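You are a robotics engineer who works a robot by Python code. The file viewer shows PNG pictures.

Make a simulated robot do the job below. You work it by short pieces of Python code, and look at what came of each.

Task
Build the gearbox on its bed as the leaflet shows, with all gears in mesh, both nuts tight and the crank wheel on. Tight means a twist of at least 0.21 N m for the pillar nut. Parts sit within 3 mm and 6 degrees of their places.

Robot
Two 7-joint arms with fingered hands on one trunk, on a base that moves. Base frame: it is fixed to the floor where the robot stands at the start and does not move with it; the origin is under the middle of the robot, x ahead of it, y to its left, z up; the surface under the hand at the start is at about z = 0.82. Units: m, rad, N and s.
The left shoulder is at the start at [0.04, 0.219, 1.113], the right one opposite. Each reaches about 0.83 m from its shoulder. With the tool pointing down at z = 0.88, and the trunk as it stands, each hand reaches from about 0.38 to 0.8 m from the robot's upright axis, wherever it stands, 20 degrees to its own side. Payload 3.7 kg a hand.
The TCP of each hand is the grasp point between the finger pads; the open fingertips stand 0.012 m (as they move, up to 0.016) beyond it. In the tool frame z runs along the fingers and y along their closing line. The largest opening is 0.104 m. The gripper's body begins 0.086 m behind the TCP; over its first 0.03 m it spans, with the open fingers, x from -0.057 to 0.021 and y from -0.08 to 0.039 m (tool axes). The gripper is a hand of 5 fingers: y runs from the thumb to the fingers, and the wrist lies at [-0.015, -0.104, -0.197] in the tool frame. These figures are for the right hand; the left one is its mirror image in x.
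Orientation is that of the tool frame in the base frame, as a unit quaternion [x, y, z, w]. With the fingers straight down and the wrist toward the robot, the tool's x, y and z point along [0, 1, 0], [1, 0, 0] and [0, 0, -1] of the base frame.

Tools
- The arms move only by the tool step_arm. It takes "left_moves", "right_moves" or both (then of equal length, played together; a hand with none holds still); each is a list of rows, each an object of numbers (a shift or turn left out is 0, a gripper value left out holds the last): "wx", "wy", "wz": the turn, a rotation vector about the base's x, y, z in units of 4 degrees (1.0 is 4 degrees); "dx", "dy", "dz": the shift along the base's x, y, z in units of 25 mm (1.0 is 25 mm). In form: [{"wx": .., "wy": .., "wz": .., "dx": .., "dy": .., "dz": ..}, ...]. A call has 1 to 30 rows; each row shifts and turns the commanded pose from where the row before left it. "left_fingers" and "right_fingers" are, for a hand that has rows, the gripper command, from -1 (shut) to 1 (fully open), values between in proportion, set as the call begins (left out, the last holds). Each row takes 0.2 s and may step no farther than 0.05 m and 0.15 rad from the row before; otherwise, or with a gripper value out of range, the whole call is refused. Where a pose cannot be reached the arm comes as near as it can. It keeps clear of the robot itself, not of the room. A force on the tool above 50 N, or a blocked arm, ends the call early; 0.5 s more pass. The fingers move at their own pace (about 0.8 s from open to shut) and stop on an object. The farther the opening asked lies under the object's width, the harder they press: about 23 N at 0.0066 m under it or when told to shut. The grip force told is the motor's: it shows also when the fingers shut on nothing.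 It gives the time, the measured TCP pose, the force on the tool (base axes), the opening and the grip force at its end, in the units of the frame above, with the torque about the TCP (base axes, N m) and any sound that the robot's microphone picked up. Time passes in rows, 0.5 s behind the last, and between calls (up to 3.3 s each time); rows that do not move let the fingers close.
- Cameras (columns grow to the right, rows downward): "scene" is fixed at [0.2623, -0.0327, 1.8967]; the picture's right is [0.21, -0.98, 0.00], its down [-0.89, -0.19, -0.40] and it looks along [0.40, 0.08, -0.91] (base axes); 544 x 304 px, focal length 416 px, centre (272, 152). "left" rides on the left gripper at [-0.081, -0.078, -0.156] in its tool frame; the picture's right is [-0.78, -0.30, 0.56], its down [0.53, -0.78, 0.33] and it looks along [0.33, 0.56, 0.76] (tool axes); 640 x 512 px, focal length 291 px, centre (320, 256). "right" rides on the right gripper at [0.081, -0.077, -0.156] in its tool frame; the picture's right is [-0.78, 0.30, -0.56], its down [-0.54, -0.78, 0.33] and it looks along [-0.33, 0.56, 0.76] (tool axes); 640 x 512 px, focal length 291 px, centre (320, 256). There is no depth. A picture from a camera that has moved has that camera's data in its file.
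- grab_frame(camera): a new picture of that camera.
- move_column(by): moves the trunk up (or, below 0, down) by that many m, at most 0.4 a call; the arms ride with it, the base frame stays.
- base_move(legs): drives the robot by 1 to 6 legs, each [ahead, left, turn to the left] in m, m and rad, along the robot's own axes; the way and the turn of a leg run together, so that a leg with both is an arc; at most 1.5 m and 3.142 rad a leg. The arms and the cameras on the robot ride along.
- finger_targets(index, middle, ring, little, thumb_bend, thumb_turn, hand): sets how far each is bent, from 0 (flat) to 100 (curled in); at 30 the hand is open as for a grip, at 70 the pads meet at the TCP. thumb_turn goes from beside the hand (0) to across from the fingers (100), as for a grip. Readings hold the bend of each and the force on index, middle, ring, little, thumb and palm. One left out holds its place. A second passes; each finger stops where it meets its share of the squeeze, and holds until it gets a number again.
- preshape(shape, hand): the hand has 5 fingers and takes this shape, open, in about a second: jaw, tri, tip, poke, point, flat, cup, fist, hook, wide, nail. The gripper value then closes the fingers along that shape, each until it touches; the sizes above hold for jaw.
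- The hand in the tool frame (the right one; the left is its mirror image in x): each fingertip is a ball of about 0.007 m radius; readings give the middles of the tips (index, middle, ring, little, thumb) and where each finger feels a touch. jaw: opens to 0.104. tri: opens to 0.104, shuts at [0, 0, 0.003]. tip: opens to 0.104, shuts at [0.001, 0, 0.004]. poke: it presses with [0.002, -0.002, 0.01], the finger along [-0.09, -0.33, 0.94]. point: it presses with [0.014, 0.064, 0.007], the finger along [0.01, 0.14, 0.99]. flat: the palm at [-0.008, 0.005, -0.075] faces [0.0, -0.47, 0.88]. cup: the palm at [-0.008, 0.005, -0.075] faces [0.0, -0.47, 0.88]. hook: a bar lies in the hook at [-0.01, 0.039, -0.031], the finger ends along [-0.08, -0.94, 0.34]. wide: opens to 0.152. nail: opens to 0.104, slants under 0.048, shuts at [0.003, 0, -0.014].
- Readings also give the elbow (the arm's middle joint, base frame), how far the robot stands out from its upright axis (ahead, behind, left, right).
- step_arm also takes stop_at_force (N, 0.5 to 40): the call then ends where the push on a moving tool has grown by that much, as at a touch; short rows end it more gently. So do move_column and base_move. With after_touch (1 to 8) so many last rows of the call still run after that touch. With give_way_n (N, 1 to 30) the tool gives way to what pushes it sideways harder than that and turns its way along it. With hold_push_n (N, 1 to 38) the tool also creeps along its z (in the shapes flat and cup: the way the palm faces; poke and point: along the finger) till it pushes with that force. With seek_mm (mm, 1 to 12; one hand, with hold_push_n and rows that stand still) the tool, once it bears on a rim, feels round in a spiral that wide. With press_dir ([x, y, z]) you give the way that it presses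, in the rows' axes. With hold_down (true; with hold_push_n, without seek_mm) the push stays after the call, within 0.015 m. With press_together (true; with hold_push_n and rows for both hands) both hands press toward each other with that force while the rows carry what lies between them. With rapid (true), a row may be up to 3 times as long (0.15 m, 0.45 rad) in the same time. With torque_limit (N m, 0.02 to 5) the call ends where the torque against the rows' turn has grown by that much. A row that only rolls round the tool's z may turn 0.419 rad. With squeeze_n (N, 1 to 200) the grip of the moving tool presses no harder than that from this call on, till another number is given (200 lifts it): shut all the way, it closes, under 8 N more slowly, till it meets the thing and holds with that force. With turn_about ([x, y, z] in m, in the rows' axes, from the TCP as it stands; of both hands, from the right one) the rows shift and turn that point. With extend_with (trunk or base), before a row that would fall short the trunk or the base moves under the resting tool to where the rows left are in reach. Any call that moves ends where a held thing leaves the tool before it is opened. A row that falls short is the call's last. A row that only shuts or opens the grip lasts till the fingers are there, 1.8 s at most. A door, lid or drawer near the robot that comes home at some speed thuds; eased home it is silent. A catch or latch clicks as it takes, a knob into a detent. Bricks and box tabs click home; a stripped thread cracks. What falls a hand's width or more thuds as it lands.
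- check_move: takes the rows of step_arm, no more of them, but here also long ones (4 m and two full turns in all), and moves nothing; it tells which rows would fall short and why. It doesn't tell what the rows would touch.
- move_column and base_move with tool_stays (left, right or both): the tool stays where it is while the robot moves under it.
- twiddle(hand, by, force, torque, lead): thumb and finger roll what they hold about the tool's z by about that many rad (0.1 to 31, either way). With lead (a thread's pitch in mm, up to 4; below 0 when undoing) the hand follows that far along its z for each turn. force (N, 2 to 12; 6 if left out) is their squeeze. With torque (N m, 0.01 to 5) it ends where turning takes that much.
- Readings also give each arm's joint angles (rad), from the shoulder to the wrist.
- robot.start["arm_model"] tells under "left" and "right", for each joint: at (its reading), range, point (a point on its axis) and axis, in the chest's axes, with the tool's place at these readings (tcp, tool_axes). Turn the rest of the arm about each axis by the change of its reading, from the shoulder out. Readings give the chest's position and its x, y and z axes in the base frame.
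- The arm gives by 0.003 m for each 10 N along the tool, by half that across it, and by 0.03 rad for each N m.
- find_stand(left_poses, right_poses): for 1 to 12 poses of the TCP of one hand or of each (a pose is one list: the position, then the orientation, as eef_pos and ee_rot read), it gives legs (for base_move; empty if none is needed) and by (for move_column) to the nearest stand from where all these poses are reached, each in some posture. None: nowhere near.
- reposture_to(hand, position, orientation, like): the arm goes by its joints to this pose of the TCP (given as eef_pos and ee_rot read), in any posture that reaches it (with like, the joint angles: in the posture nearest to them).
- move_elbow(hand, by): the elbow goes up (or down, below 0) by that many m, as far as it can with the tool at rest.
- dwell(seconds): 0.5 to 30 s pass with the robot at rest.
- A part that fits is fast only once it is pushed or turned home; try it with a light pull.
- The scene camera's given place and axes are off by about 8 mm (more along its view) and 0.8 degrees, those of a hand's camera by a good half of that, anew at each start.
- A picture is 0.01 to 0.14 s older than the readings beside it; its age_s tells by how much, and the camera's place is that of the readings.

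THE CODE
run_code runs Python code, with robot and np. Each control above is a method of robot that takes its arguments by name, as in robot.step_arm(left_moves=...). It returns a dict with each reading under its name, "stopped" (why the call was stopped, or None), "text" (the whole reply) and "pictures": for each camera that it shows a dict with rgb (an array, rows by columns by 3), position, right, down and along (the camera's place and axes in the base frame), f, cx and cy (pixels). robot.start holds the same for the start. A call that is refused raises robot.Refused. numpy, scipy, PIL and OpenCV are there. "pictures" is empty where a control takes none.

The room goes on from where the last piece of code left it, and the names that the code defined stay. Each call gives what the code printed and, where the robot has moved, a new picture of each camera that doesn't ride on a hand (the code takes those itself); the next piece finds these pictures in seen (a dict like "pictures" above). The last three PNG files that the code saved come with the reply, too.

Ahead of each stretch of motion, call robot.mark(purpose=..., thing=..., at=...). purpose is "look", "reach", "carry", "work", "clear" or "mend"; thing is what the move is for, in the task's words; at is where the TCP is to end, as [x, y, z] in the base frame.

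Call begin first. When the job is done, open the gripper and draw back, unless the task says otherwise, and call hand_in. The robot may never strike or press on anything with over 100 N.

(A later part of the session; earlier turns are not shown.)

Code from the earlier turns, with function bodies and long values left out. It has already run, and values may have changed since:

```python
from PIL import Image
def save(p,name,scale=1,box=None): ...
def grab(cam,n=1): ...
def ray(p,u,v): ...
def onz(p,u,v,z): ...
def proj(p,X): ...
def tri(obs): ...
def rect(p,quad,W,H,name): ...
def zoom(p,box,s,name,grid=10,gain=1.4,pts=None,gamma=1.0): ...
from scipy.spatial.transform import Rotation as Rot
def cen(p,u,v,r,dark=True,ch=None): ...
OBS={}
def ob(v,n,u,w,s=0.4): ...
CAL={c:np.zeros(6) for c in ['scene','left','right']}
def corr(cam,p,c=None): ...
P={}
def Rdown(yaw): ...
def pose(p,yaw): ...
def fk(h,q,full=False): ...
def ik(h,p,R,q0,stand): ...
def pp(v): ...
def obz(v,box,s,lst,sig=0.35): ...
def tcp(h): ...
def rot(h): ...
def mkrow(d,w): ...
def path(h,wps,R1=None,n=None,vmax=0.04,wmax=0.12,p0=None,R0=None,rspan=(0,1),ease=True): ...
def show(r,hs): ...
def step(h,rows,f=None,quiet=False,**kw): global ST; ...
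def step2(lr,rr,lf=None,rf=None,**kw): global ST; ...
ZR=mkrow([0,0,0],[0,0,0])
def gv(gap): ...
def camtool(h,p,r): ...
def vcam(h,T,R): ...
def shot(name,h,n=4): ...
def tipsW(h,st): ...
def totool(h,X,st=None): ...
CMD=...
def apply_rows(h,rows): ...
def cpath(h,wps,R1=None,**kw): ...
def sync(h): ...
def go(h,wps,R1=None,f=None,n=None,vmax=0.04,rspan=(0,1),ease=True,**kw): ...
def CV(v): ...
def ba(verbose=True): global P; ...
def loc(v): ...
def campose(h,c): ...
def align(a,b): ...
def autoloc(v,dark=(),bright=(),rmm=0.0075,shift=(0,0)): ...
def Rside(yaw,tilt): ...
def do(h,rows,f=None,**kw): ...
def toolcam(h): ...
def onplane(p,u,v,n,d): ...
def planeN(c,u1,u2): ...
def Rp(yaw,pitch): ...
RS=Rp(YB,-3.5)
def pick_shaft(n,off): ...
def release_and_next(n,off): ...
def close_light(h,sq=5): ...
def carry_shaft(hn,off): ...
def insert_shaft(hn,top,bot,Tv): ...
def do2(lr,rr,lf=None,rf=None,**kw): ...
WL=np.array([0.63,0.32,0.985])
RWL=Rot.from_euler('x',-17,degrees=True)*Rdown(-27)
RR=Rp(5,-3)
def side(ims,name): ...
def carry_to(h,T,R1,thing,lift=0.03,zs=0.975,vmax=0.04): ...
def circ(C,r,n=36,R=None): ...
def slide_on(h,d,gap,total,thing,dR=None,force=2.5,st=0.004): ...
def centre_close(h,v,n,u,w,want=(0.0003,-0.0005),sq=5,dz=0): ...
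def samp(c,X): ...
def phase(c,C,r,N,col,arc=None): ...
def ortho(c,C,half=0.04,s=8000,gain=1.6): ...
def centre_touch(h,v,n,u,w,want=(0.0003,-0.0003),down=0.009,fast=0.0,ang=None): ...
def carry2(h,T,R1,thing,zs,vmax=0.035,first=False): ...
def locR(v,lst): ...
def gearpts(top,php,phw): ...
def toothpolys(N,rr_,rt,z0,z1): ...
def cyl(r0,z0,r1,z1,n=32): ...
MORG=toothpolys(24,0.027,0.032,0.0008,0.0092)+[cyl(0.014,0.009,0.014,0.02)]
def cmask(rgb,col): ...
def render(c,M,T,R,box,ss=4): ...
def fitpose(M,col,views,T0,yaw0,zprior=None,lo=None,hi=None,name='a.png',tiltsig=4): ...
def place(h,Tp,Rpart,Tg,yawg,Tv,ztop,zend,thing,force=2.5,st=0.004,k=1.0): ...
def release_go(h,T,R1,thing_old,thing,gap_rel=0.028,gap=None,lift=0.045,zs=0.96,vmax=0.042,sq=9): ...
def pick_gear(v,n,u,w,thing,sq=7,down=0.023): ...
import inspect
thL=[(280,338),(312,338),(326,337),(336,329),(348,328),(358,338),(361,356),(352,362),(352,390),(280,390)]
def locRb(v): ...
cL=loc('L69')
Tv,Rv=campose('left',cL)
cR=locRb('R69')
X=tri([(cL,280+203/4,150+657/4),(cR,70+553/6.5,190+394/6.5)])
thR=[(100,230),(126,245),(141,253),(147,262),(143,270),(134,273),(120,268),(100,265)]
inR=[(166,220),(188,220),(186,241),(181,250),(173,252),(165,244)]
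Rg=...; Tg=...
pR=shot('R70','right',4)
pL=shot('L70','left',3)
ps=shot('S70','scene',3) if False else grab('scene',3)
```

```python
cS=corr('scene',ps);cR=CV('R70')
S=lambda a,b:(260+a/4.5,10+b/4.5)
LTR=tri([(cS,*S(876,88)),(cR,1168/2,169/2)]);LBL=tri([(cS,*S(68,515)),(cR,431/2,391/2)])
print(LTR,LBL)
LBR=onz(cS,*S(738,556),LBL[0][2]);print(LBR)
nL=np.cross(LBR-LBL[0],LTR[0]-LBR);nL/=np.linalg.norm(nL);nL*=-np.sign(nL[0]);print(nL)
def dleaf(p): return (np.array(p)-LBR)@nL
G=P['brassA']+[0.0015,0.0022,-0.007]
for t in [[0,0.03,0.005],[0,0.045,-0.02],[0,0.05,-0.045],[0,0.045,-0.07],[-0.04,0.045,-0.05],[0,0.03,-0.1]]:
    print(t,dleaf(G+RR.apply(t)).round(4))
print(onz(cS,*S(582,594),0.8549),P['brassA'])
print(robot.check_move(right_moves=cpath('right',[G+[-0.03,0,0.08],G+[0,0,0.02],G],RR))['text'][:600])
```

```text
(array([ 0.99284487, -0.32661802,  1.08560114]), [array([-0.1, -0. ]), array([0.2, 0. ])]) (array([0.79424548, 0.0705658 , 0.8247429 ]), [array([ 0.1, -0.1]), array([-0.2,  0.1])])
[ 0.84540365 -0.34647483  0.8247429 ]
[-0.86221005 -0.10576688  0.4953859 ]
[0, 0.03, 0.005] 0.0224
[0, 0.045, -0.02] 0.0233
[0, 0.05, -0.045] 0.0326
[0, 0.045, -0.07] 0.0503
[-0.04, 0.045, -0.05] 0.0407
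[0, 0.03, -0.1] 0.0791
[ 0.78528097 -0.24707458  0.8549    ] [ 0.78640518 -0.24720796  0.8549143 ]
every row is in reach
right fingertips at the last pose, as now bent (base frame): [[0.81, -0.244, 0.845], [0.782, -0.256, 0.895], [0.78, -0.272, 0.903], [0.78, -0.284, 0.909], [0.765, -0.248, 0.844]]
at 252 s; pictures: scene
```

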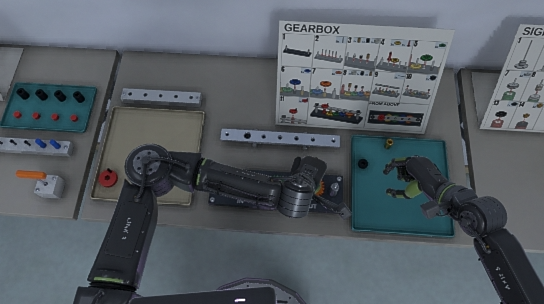

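```python
cl=CMD['left'][0].copy();cr=CMD['right'][0].copy()
robot.mark(purpose='clear',thing='orange gear',at=list(WL))
do('left',[ZR],gv(0.032),squeeze_n=9,quiet=True)
G=P['brassA']+[0.0012,0.0022,-0.007]
n=15
lr=cpath('left',[cl+[0,0,0.036]],n=2,ease=False)+path('left',[cl+[0.003,0.04,0.07],np.array([0.62,0.15,0.985]),np.array(WL)],RWL,p0=cl+[0,0,0.036],R0=CMD['left'][1],n=n-2,rspan=(0.2,1))
rr=cpath('right',[np.array([0.72,-0.24,0.955]),G+[-0.006,0,0.05],G+[0,0,0.02],G],RR,n=n,rspan=(0,0.7))
print(max(np.hypot(np.hypot(r['dx'],r['dy']),r['dz']) for r in lr)*0.025,len(lr),len(rr))
robot.mark(purpose='reach',thing='brass spacer',at=G.tolist())
do2(lr,rr)
pL=shot('L71','left',4);pR=shot('R71','right',4)
zoom(pL,(470,50,640,290),4,'a.png');zoom(pR,(260,250,360,360),8,'b.png')
```

```text
0.04114066494509669 15 15
t=257.2 stopped=None
 left p=[0.6292, 0.3183, 0.9867] rpy=[-14.89  -8.37 -25.77] F=[-0.2, 0.7, -0.5] T=[0.0, 0.01, -0.03] gap=0.03 grip=0.0 ff=[0.0, 0.1, 0.1, 0.1, 0.0, 0.1] q=[ 1.38  1.2  -1.2   1.87  1.75 -0.97  0.1 ]
 right p=[0.7884, -0.2477, 0.848] rpy=[ 0.12 -2.84  5.1 ] F=[0.3, 0.1, 0.0] T=[-0.02, -0.01, -0.03] gap=0.0296 grip=0.1 ff=[0.0, 0.0, 0.1, 0.0, 0.0, 0.0] q=[ 1.18  1.11 -1.28  1.64 -2.17  0.94 -2.44]
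  >> left joints allow a turn about the tool's z of: [2.793, -3.316]
  >> right joints allow a turn about the tool's z of: [2.618, -0.349]
  err [-0.8 -1.7  1.7] [ 0.8 -2.7  0.1]
at 257 s; pictures: scene, a.png, b.png
```

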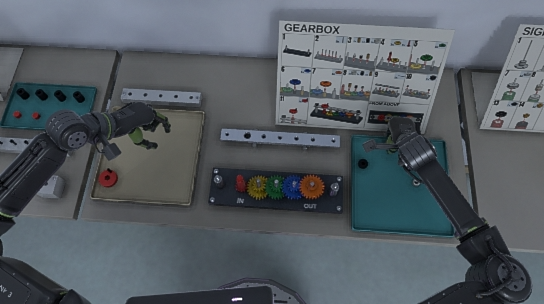

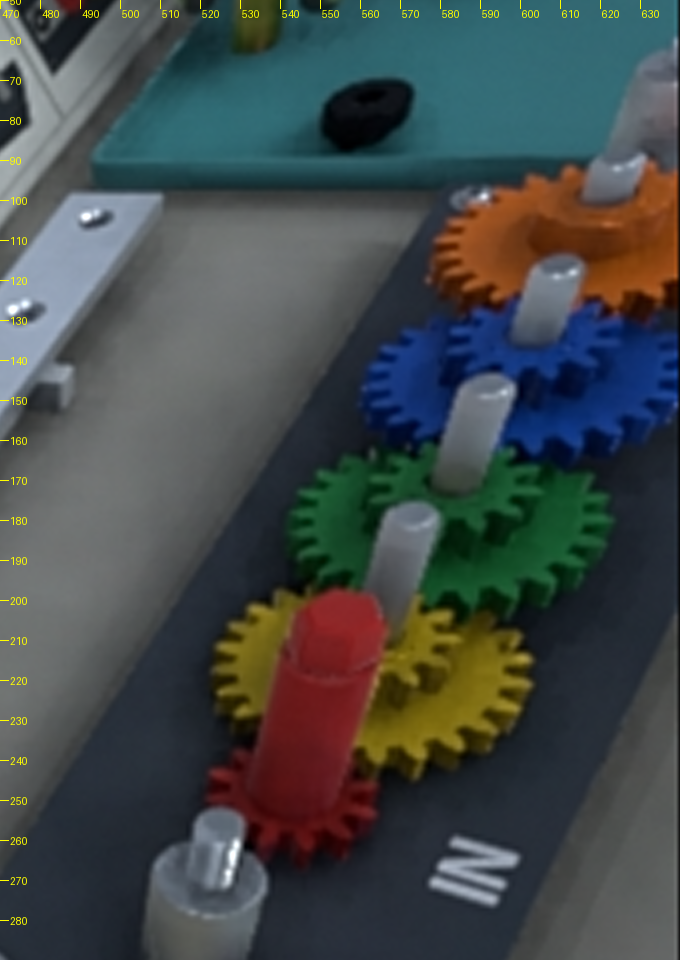

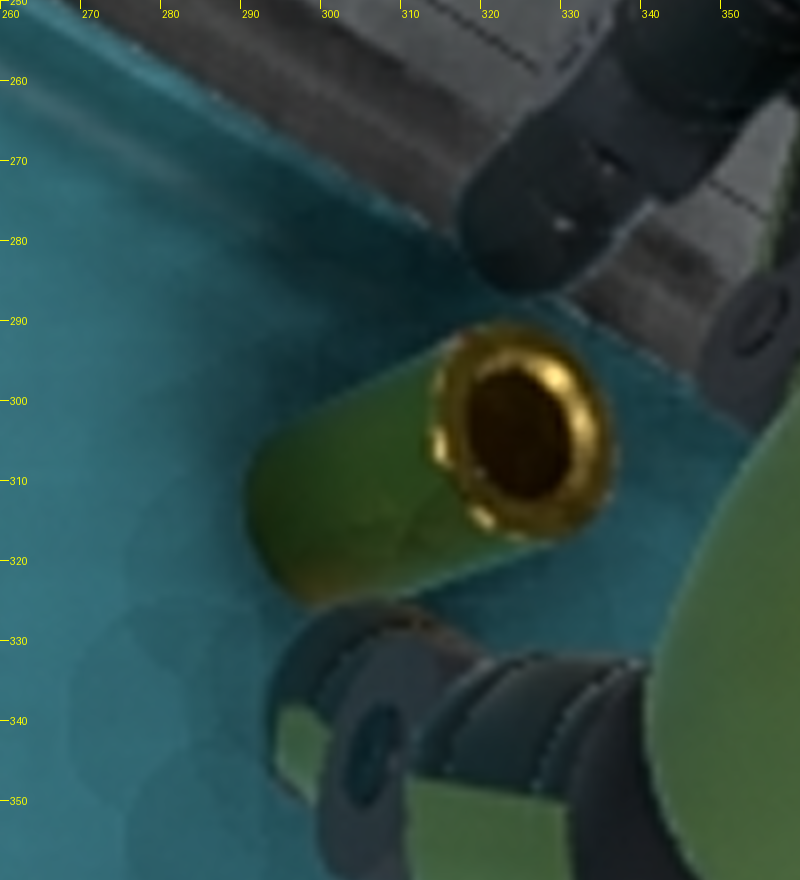

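```python
ok,zt=centre_close('right','R71','brassA',325.5,303.9)
print(ok,zt)
pR=shot('R72','right',3);zoom(pR,(260,250,360,360),8,'b.png')
```

```text
R71 loc [ 0.4  0.5 -0.1 -0.8  0.7 -0.1] res {'brassA': 0.0}
top in tool [ 0.0006 -0.0012 -0.0068] at pinch [ 0.0006 -0.0017  0.0035] shift [-0.0013  0.0002  0.    ]
t=258.7 stopped=None
 right p=[0.7877, -0.2472, 0.8483] rpy=[ 0.12 -2.84  5.1 ] F=[0.8, -0.5, -0.7] T=[0.02, 0.01, 0.0] gap=0.0117 grip=4.9 ff=[4.6, 0.0, 0.0, 0.0, 4.7, 0.0] q=[ 1.18  1.11 -1.28  1.64 -2.17  0.95 -2.44]
  >> left_mean force: [-0.33, -0.02, -0.12]
  >> right_mean force: [0.06, 0.11, 0.33]
  >> right_touch: [[-0.0007, 0.0077, 0.0039], -, -, -, [-0.0014, -0.0092, 0.0035]]
  >> right joints allow a turn about the tool's z of: [2.618, -0.349]
True -0.0068265112719240306
at 259 s; pictures: scene, b.png
```

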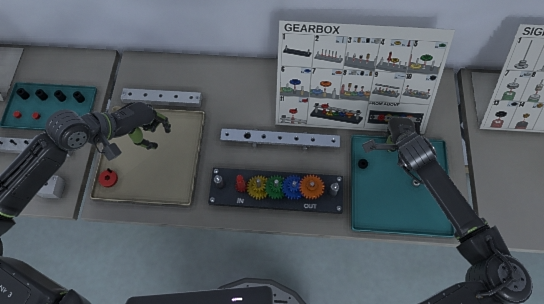

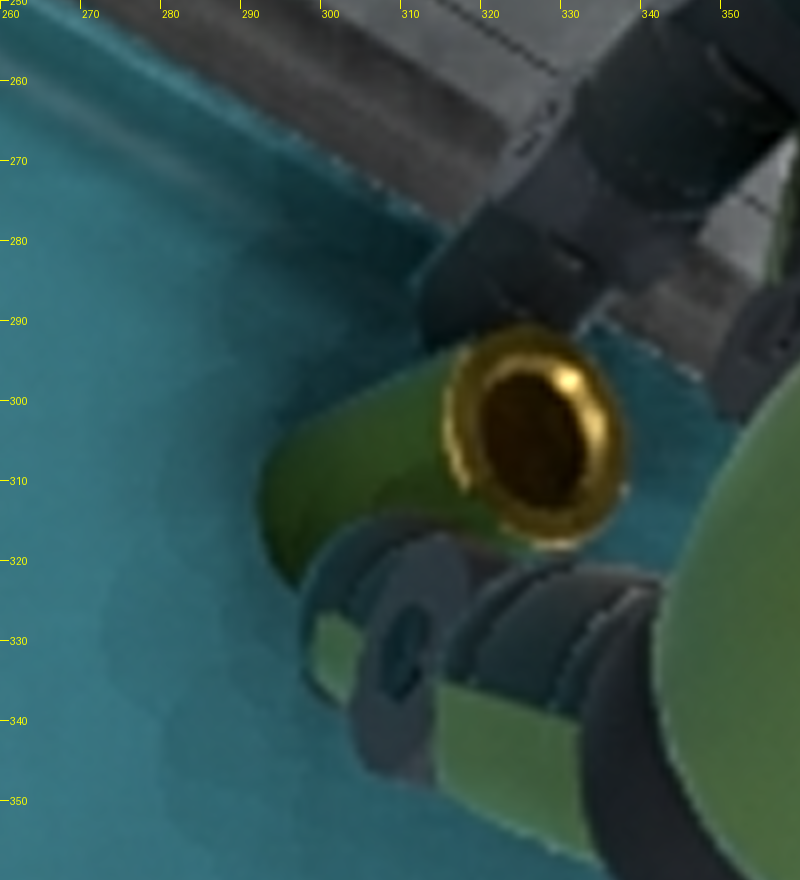

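```python
print((RS*Rdown(0).inv()).as_euler('xyz',degrees=True).round(1))
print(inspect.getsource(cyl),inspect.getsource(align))
carry2('right',P['s2']+[0.0015,0.001,0.032],RR,'brass spacer',0.975,first=True)
pL=shot('L73','left',4);pR=shot('R73','right',4)
zoom(pL,(520,110,640,230),8,'a.png');zoom(pR,(200,230,420,420),5,'b.png')
```

```text
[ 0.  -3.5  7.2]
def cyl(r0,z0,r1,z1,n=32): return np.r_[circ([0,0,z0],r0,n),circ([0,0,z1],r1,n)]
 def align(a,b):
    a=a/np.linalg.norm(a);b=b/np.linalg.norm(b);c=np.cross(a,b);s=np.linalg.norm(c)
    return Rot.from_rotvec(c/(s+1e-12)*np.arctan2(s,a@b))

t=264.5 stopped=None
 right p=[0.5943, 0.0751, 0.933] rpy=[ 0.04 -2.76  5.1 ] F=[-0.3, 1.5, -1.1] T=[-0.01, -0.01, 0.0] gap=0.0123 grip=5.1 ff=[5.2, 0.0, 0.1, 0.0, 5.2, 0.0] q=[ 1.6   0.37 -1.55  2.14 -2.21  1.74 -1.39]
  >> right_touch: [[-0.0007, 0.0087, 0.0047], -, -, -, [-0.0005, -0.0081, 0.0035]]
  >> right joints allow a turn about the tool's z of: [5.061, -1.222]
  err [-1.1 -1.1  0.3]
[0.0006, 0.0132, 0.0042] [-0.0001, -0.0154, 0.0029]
at 265 s; pictures: scene, a.png, b.png
```

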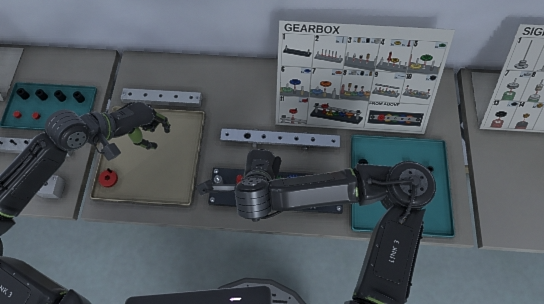

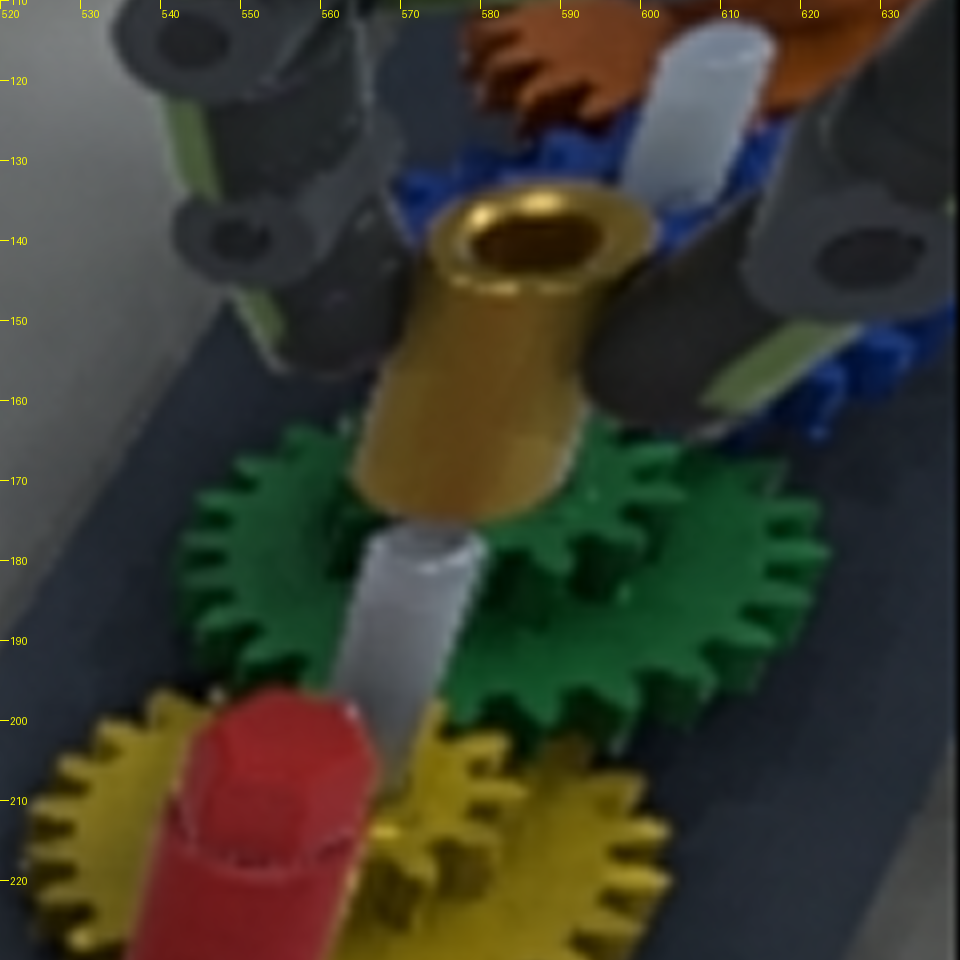

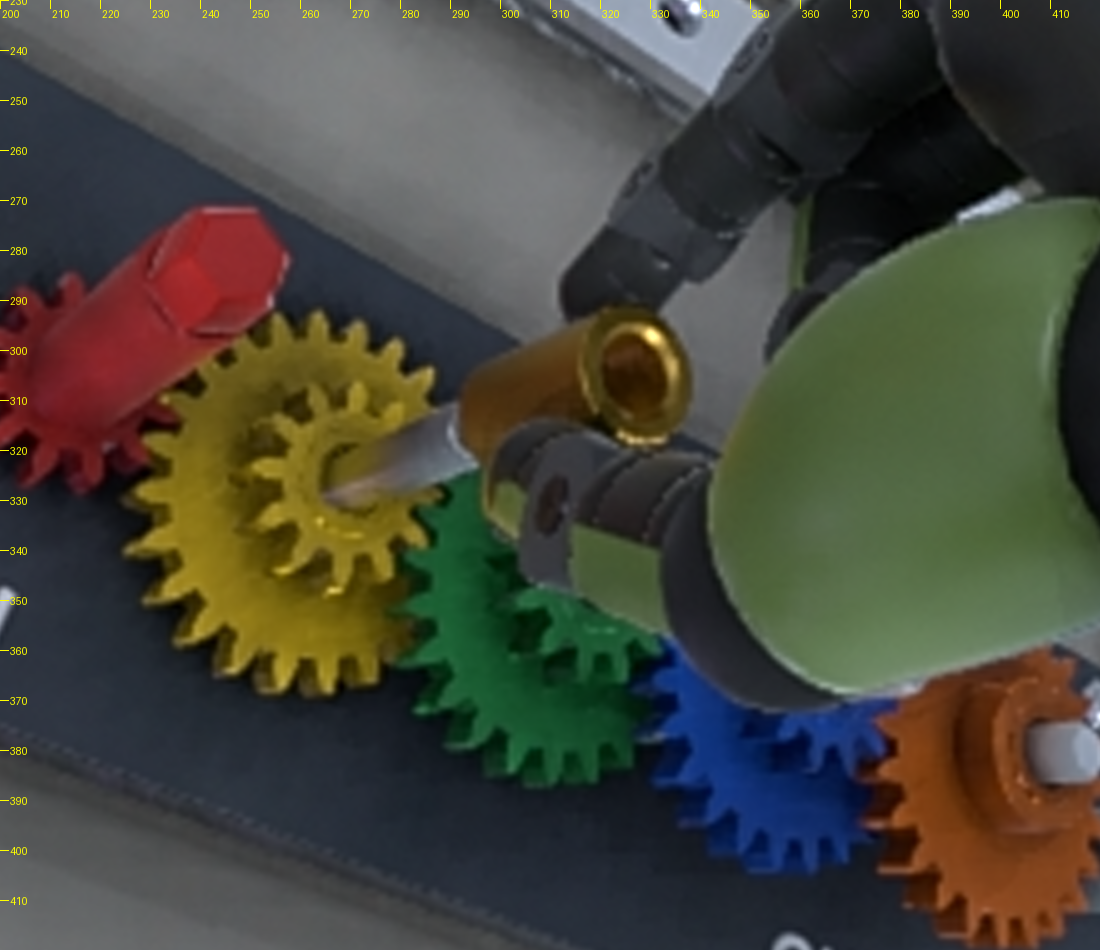

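```python
obz('L73',(520,110),8,[('s2',425,546),('s4',718,44)],0.35)
cL=CV('L73');cR=CV('R73')
for n in ['bs1','bs2','p1','b0','b1','b2']: print(n,proj(cL,P[n]).round(1),proj(cR,P[n]).round(1))
cL=autoloc('L73',bright=['bs1','bs2'],rmm=0.005)
obz('R73',(200,230),5,[('s5',1083,752)],0.35)
cR=autoloc('R73',bright=['bs1','bs2'],rmm=0.005)
zoom(pR,(40,120,360,360),3.5,'b.png',pts=[proj(cR,P[n]) for n in ['bs1','bs2','p1','b0','b1','b2','s2','s1']])
top=tri([(cL,520+541/8,110+238/8),(cR,200+636/5,230+375/5)]);print(top,P['s2'])
Tv,Rv=campose('right',cR);print(Tv.round(4),(CMD['right'][0]-Tv).round(4))
B=top[0]-[0,0,0.030]
zoom(pL,(550,125,610,190),14,'a.png',pts=np.r_[proj(cL,circ(B,0.009,24)),proj(cL,circ(top[0],0.009,24)),proj(cL,circ(P['s2'],0.005,16))])
zoom(pR,(280,280,345,335),14,'c.png',pts=np.r_[proj(cR,circ(B,0.009,24)),proj(cR,circ(top[0],0.009,24)),proj(cR,circ(P['s2'],0.005,16))])
```

```text
bs1 [468.1 289.6] [152.7 223. ]
bs2 [561.8 329.6] [ 82.2 310.7]
p1 [527.9 252.2] [160.4 234.2]
b0 [388.3 242.4] [228.9 155.5]
b1 [412.1 211.2] [274.7 187.4]
b2 [429.9 187.7] [307.5 210.2]
L73 loc [ 1.2 -1.5 -0.4  2.1  1.9  0.2] res {'s2': 0.4, 's4': 0.3, 'bs1': 0.3, 'bs2': 0.1}
R73 loc [ 1.  -0.6 -1.9  2.1  2.   2.3] res {'s5': 0.3, 'bs1': 0.7, 'bs2': 0.3}
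(array([0.59370212, 0.07264495, 0.93977411]), [array([-0.2, -0.3]), array([-0.3,  0.2])]) [0.59394484 0.07524465 0.90074491]
[0.5939 0.0747 0.9355] [ 0.0016  0.0016 -0.0028]
at 265 s; pictures: b.png, a.png, c.png
```

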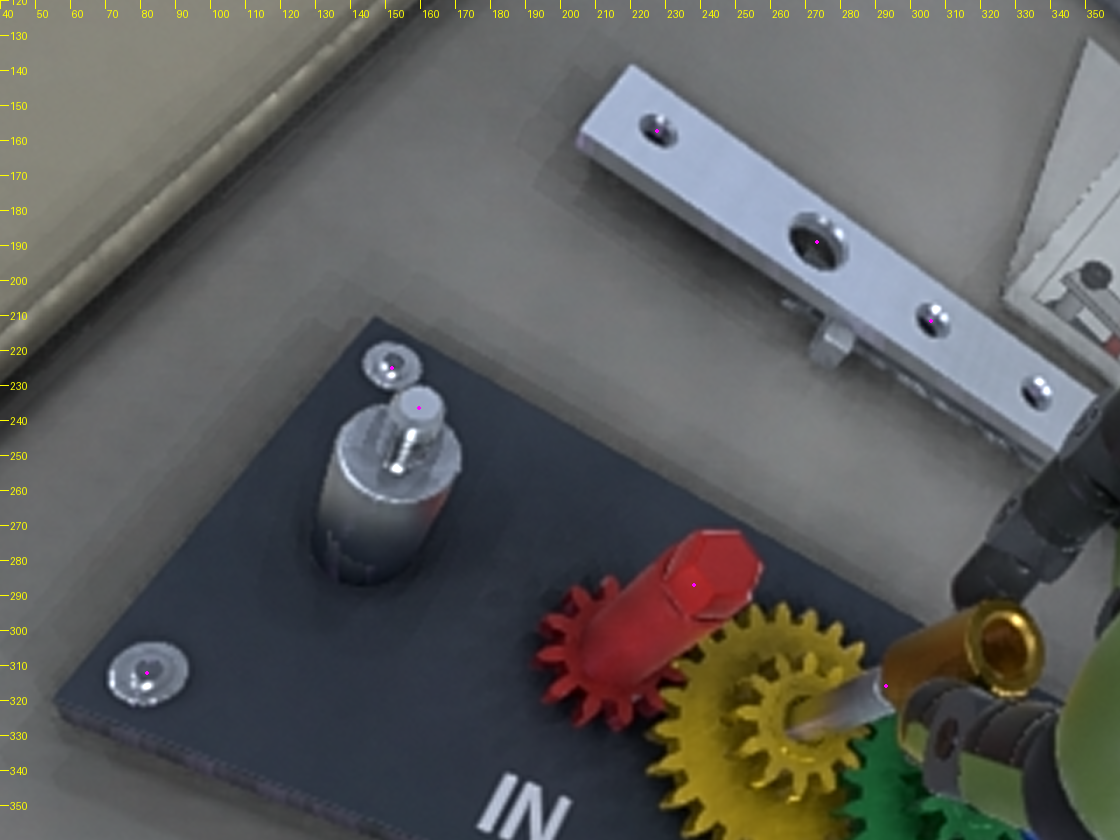

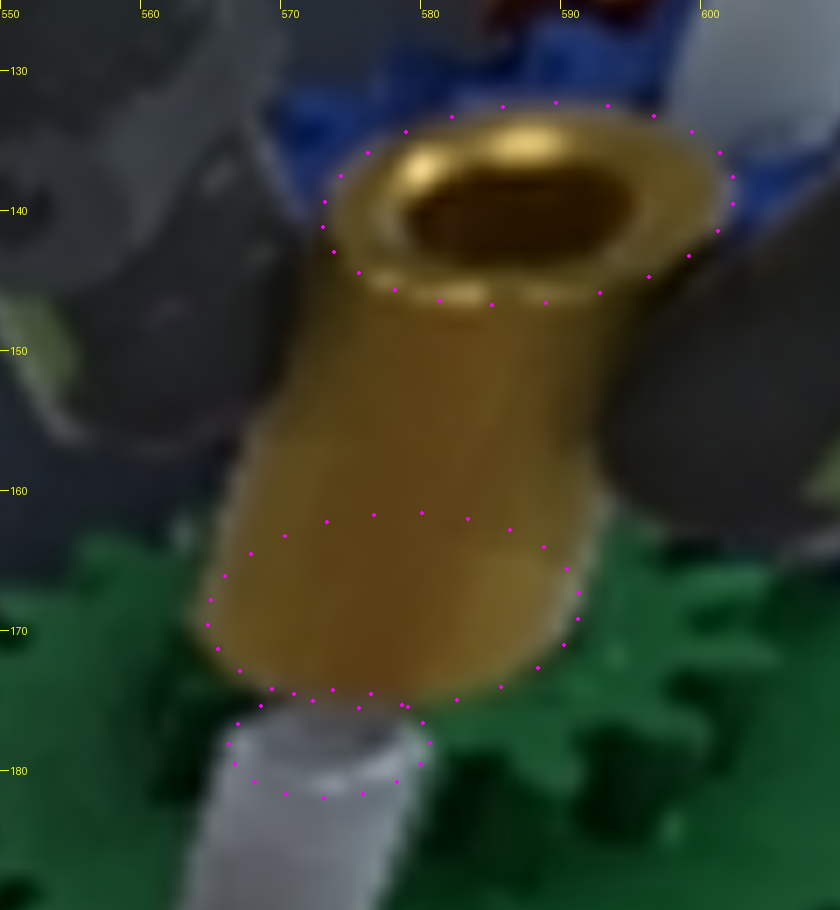

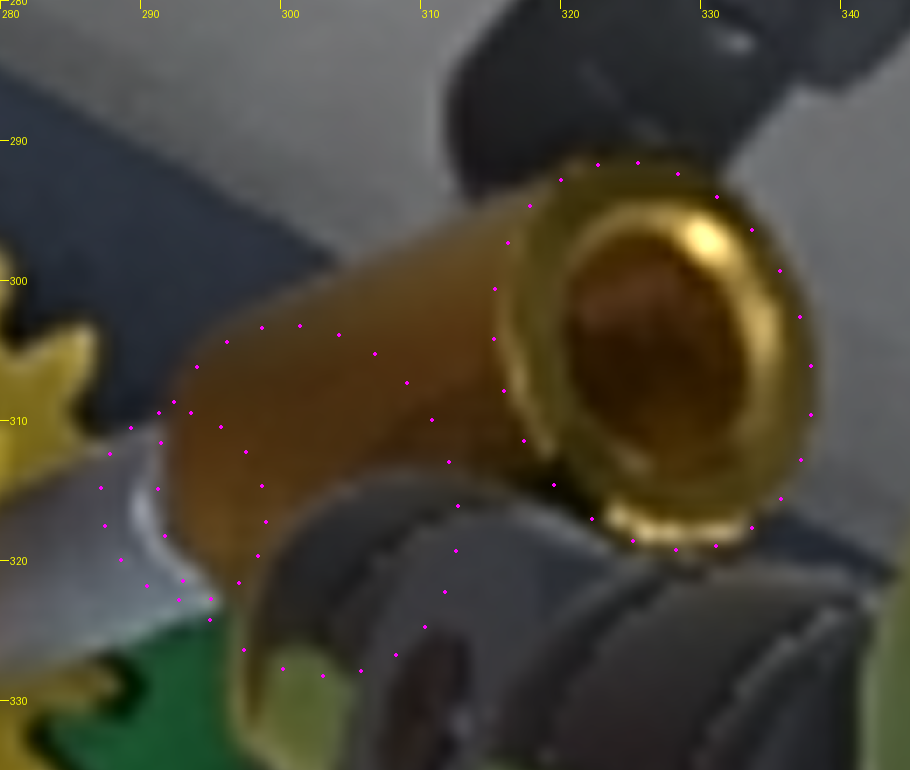

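```python
s=slide_on('right',[-0.0002,0.0024],0.009,0.0485,'brass spacer')
pL=shot('L74','left',3);pR=shot('R74','right',3)
zoom(pL,(520,110,640,230),7,'a.png');zoom(pR,(220,250,380,390),6,'b.png')
```

```text
t=267.5 stopped=None
 right p=[0.5941, 0.0771, 0.8844] rpy=[ 0.04 -2.76  5.1 ] F=[-0.4, 0.2, 0.1] T=[0.01, -0.01, 0.02] gap=0.0123 grip=4.9 ff=[5.3, 0.1, 0.0, 0.1, 5.3, 0.1] q=[ 1.52  0.37 -1.65  2.13 -2.34  1.68 -1.35]
  >> right_touch: [[-0.0002, 0.0076, 0.0038], -, -, -, [-0.0016, -0.0088, 0.0031]]
  >> right joints allow a turn about the tool's z of: [4.887, -1.222]
  err [-1.1 -1.5  0.2]
went 0.0485 of 0.0485
at 268 s; pictures: scene, a.png, b.png
```

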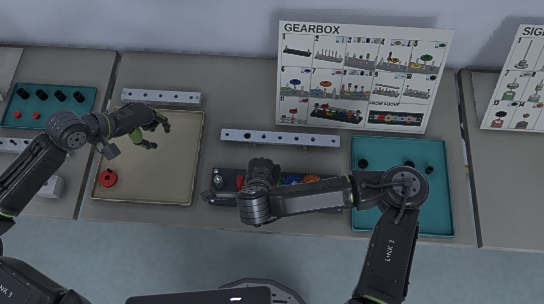

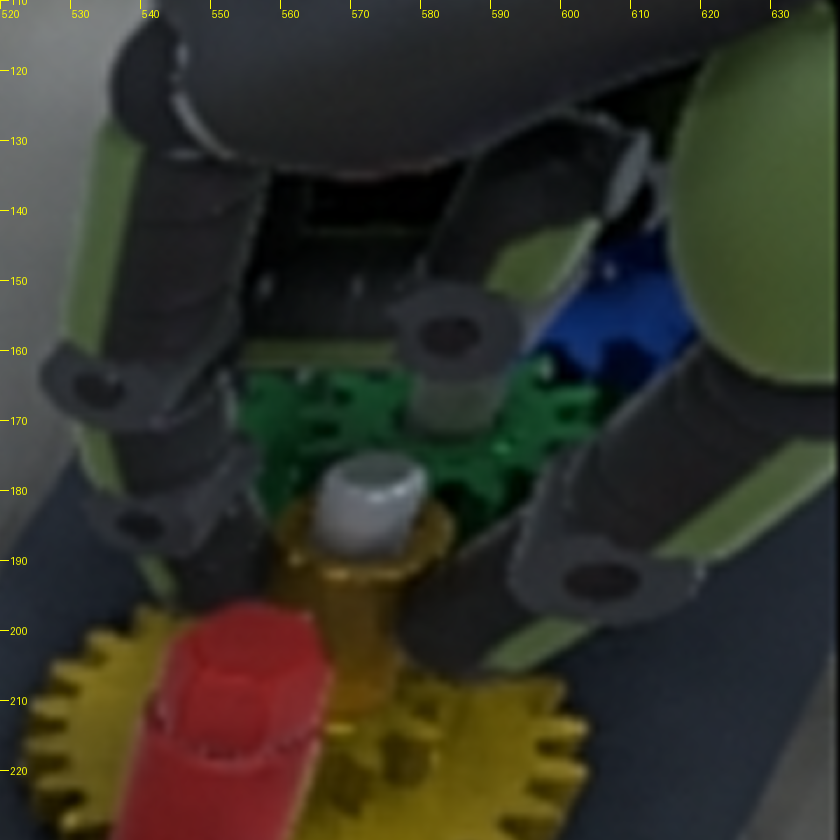

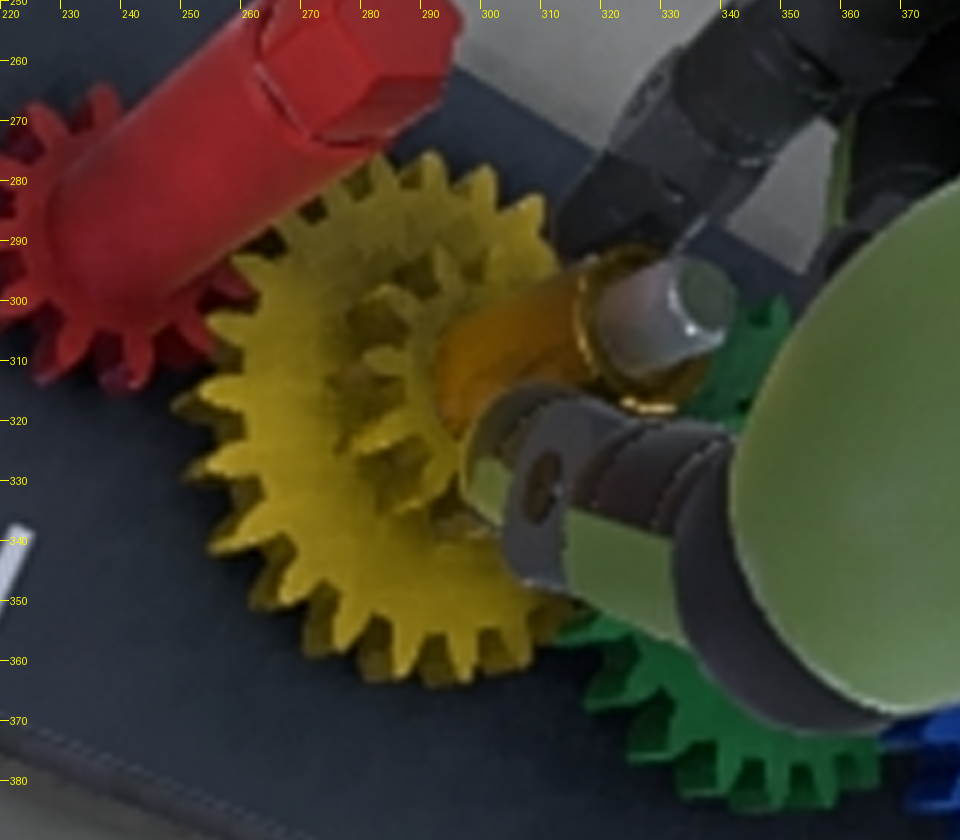

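```python
G=P['blackA']+[0.0012,0.0022,-0.007];RB=Rp(-6,-3)
print(robot.check_move(right_moves=cpath('right',[CMD['right'][0]+[0,0,0.06],G+[0,0,0.05],G],RB))['text'][:200])
release_go('right',G,RB,'brass spacer','black spacer',gap_rel=0.03,lift=0.04,zs=0.965)
pR=shot('R75','right',4);zoom(pR,(260,250,360,360),8,'b.png',gain=2.2)
```

```text
every row is in reach
right fingertips at the last pose, as now bent (base frame): [[0.746, -0.361, 0.834], [0.728, -0.368, 0.893], [0.721, -0.385, 0.901], [0.72, -0.397, 0.906], [0.719, -0.359, 0.833
t=274.1 stopped=None
 right p=[0.7329, -0.3616, 0.8366] rpy=[-0.02 -2.76 -5.84] F=[-0.2, -0.6, 3.2] T=[-0.01, 0.05, -0.02] gap=0.0294 grip=0.0 ff=[0.0, 0.1, 0.1, 0.0, 2.7, 0.0] q=[ 1.32  1.4  -1.55  1.74 -2.15  0.81 -2.32]
  >> right_touch: [-, -, -, -, [0.0033, -0.0262, 0.0118]]
  >> right joints allow a turn about the tool's z of: [2.967, -0.349]
  err [-1.2 -2.3 -0.7]
at 274 s; pictures: scene, b.png
```

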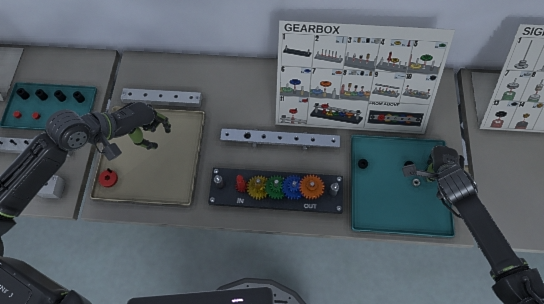

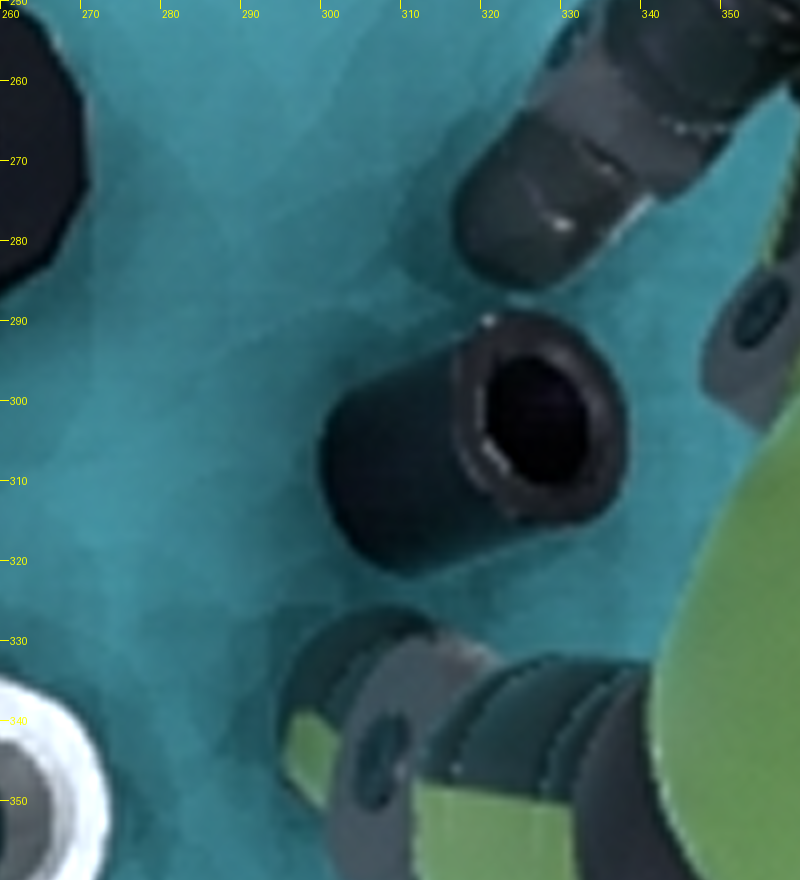

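```python
ok,zt=centre_close('right','R75','blackA',327.5,302.2,dz=0.0015)
print(ok,zt)
pR=shot('R76','right',3);zoom(pR,(260,250,360,360),8,'b.png',gain=2.2)
```

```text
R75 loc [ 0.6 -0.1 -0.   0.1  1.  -0.2] res {'blackA': 0.0}
top in tool [-0.0009  0.0011 -0.0059] at pinch [-0.0009  0.0006  0.0035] shift [ 0.001  -0.0013  0.0015]
t=275.6 stopped=None
 right p=[0.7338, -0.3614, 0.8386] rpy=[-0.1  -2.84 -5.84] F=[-0.4, 0.0, 0.8] T=[0.02, -0.01, -0.02] gap=0.0104 grip=4.5 ff=[5.5, 0.0, 0.0, 0.0, 5.4, 0.1] q=[ 1.32  1.4  -1.55  1.74 -2.15  0.81 -2.32]
  >> left_mean force: [0.18, -0.18, 0.01]
  >> right_mean force: [0.03, 0.09, -0.01]
  >> right_touch: [[0.001, 0.0075, 0.0043], -, -, -, [-0.001, -0.0097, 0.0028]]
  >> right joints allow a turn about the tool's z of: [2.967, -0.349]
True -0.004410218301665991
at 276 s; pictures: scene, b.png
```

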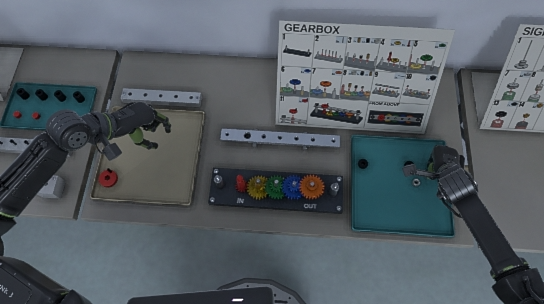

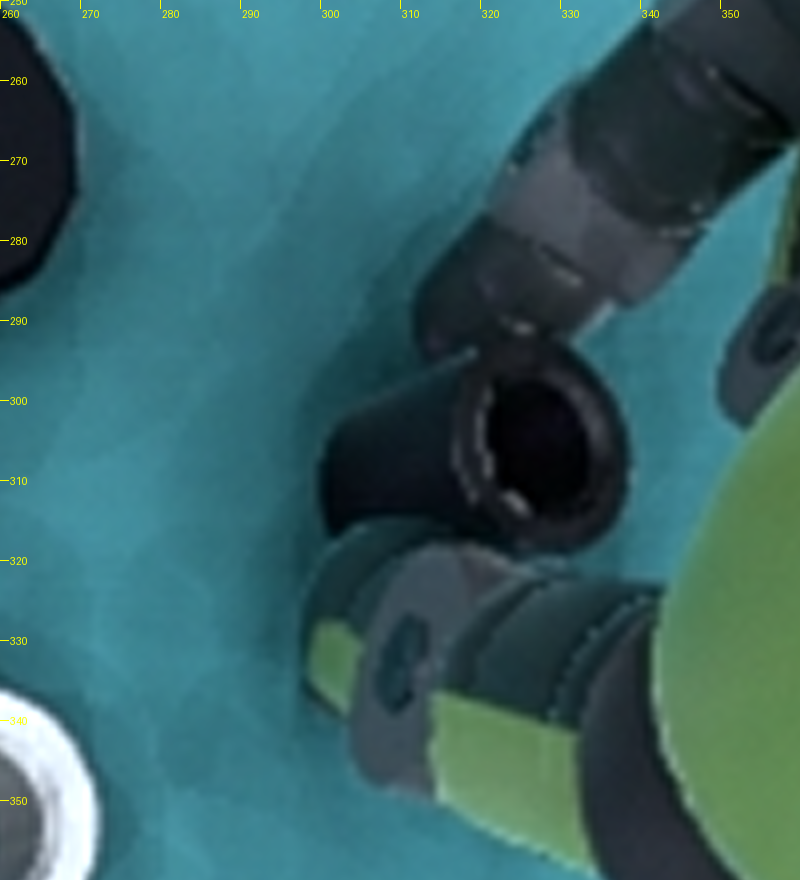

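```python
carry2('right',P['s3']+[0.0016,0.003,0.022],RR,'black spacer',0.97,first=True)
pL=shot('L77','left',4);pR=shot('R77','right',4)
cL=autoloc('L77',bright=['bs1','bs2'],rmm=0.005);cR=autoloc('R77',bright=['bs1','bs2'],rmm=0.005)
zoom(pL,(540,90,640,200),9,'a.png',gain=2.2,pts=[proj(cL,P[n]) for n in ['s2','s3','s4']]);zoom(pR,(220,250,420,400),6,'b.png',gain=2,pts=[proj(cR,P[n]) for n in ['s2','s3','s4','s5']])
```

```text
t=281.8 stopped=None
 right p=[0.6018, 0.0323, 0.9216] rpy=[-0.04 -2.84  4.87] F=[-0.2, -0.6, 0.3] T=[0.03, -0.01, -0.01] gap=0.009 grip=4.6 ff=[5.6, 0.0, 0.0, 0.0, 5.4, 0.0] q=[ 1.58  0.52 -1.57  2.23 -2.25  1.69 -1.44]
  >> right_touch: [[-0.0004, 0.0071, 0.0034], -, -, -, [-0.0006, -0.0104, 0.0042]]
  >> right joints allow a turn about the tool's z of: [5.061, -1.047]
  err [ 0.2 -0.9 -1.1]
[0.0009, 0.0123, 0.0048] [0.0007, -0.0161, 0.0024]
L77 loc [ 0.7 -1.1 -0.4  2.7  2.6 -1.6] res {'bs1': 0.1, 'bs2': 0.0}
R77 loc [ 1.3 -0.1 -7.3 -4.3  1.1  8.5] res {'bs1': 5.8, 'bs2': 0.6}
at 282 s; pictures: scene, a.png, b.png
```

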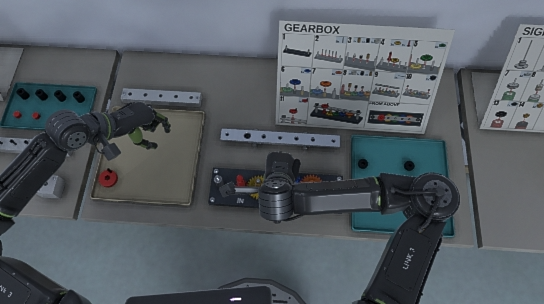

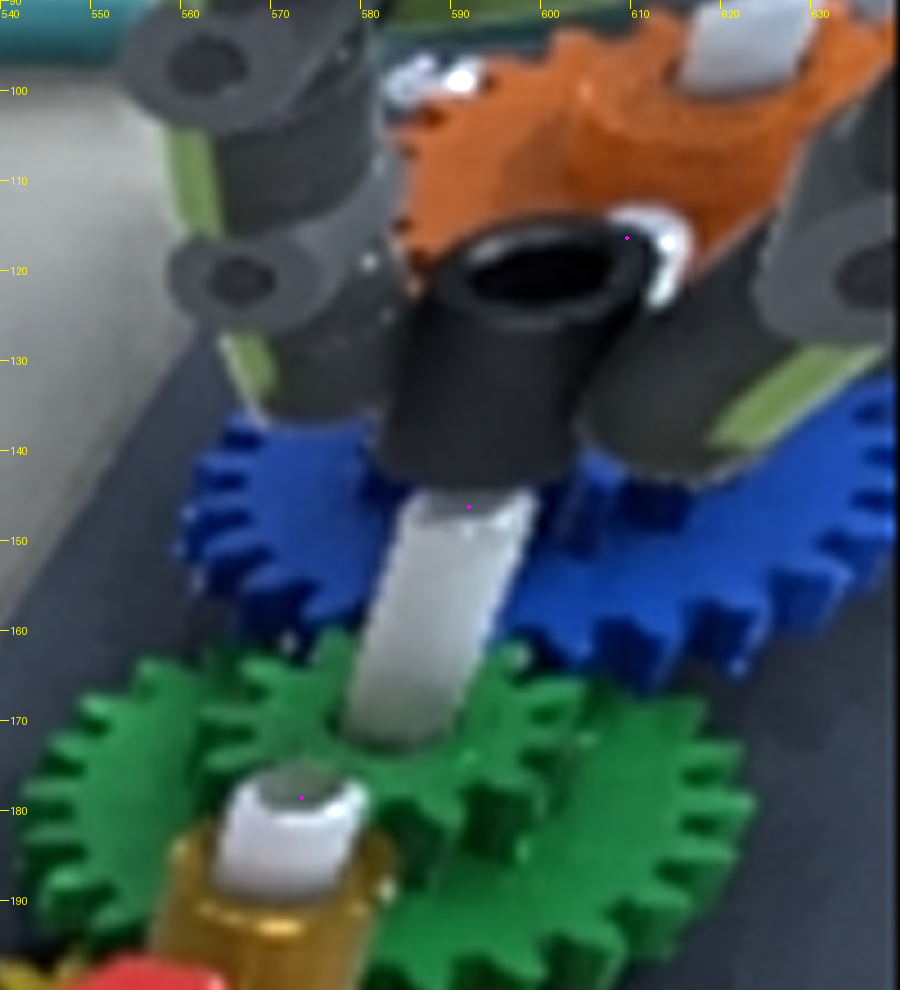

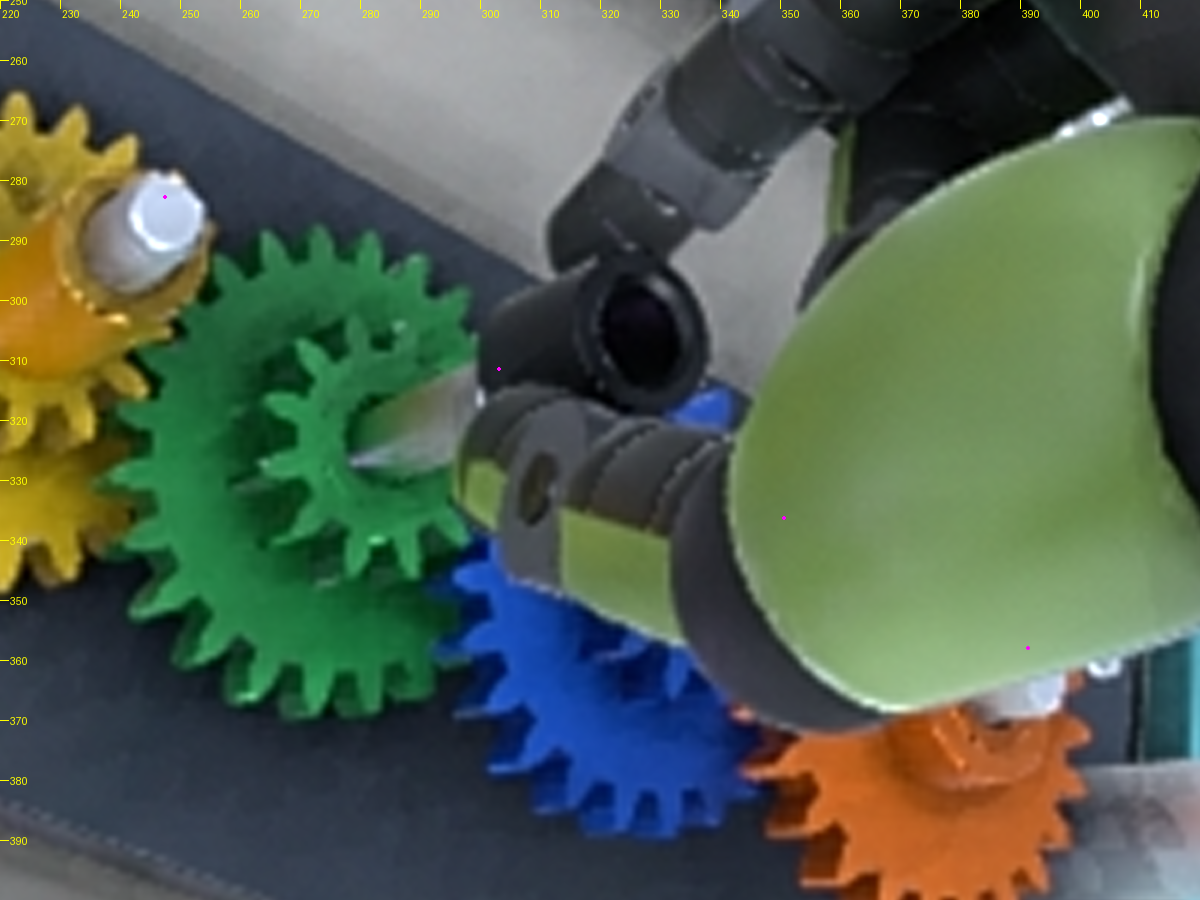

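```python
OBS.pop(('R77','bs1'),None)
obz('R77',(220,250),6,[('s2',166,212)],0.3)
cR=loc('R77')
cR=autoloc('R77',dark=['b1'],rmm=0.008) if False else cR
obz('L77',(540,90),9,[('s2',301,790),('s3',468,503)],0.3);cL=loc('L77')
top=tri([(cL,540+541/9,90+270/9),(cR,220+641/6,250+333/6)]);print(top,P['s3'])
Tv,Rv=campose('right',cR);print(Tv.round(4),(CMD['right'][0]-Tv).round(4))
B=top[0]-[0,0,0.020]
zoom(pL,(570,105,625,165),14,'a.png',gain=2.4,pts=np.r_[proj(cL,circ(B,0.009,24)),proj(cL,circ(top[0],0.009,24)),proj(cL,circ(P['s3'],0.005,16))])
zoom(pR,(270,280,345,335),13,'c.png',gain=2.2,pts=np.r_[proj(cR,circ(B,0.009,24)),proj(cR,circ(top[0],0.009,24)),proj(cR,circ(P['s3'],0.005,16)),proj(cR,circ(P['s3']-[0,0,0.0296],0.005,16))])
zoom(pR,(40,120,360,360),3.5,'b.png',pts=[proj(cR,P[n]) for n in ['bs1','bs2','p1','b0','b1','b2','b3','s2','s1']])
```

```text
R77 loc [ 1.4 -0.9 -6.7  1.5 -2.2 -1.3] res {'bs2': 0.2, 's2': 0.3}
L77 loc [ 1.2 -1.   0.1  3.   2.5 -0.5] res {'bs1': 0.2, 'bs2': 0.2, 's2': 0.4, 's3': 0.1}
(array([0.60106973, 0.02867123, 0.92651514]), [array([-0.1, -0.2]), array([-0.2,  0.2])]) [0.59995779 0.03021504 0.90068181]
[0.599  0.0327 0.9263] [ 0.0026  0.0005 -0.0036]
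at 282 s; pictures: a.png, c.png, b.png
```

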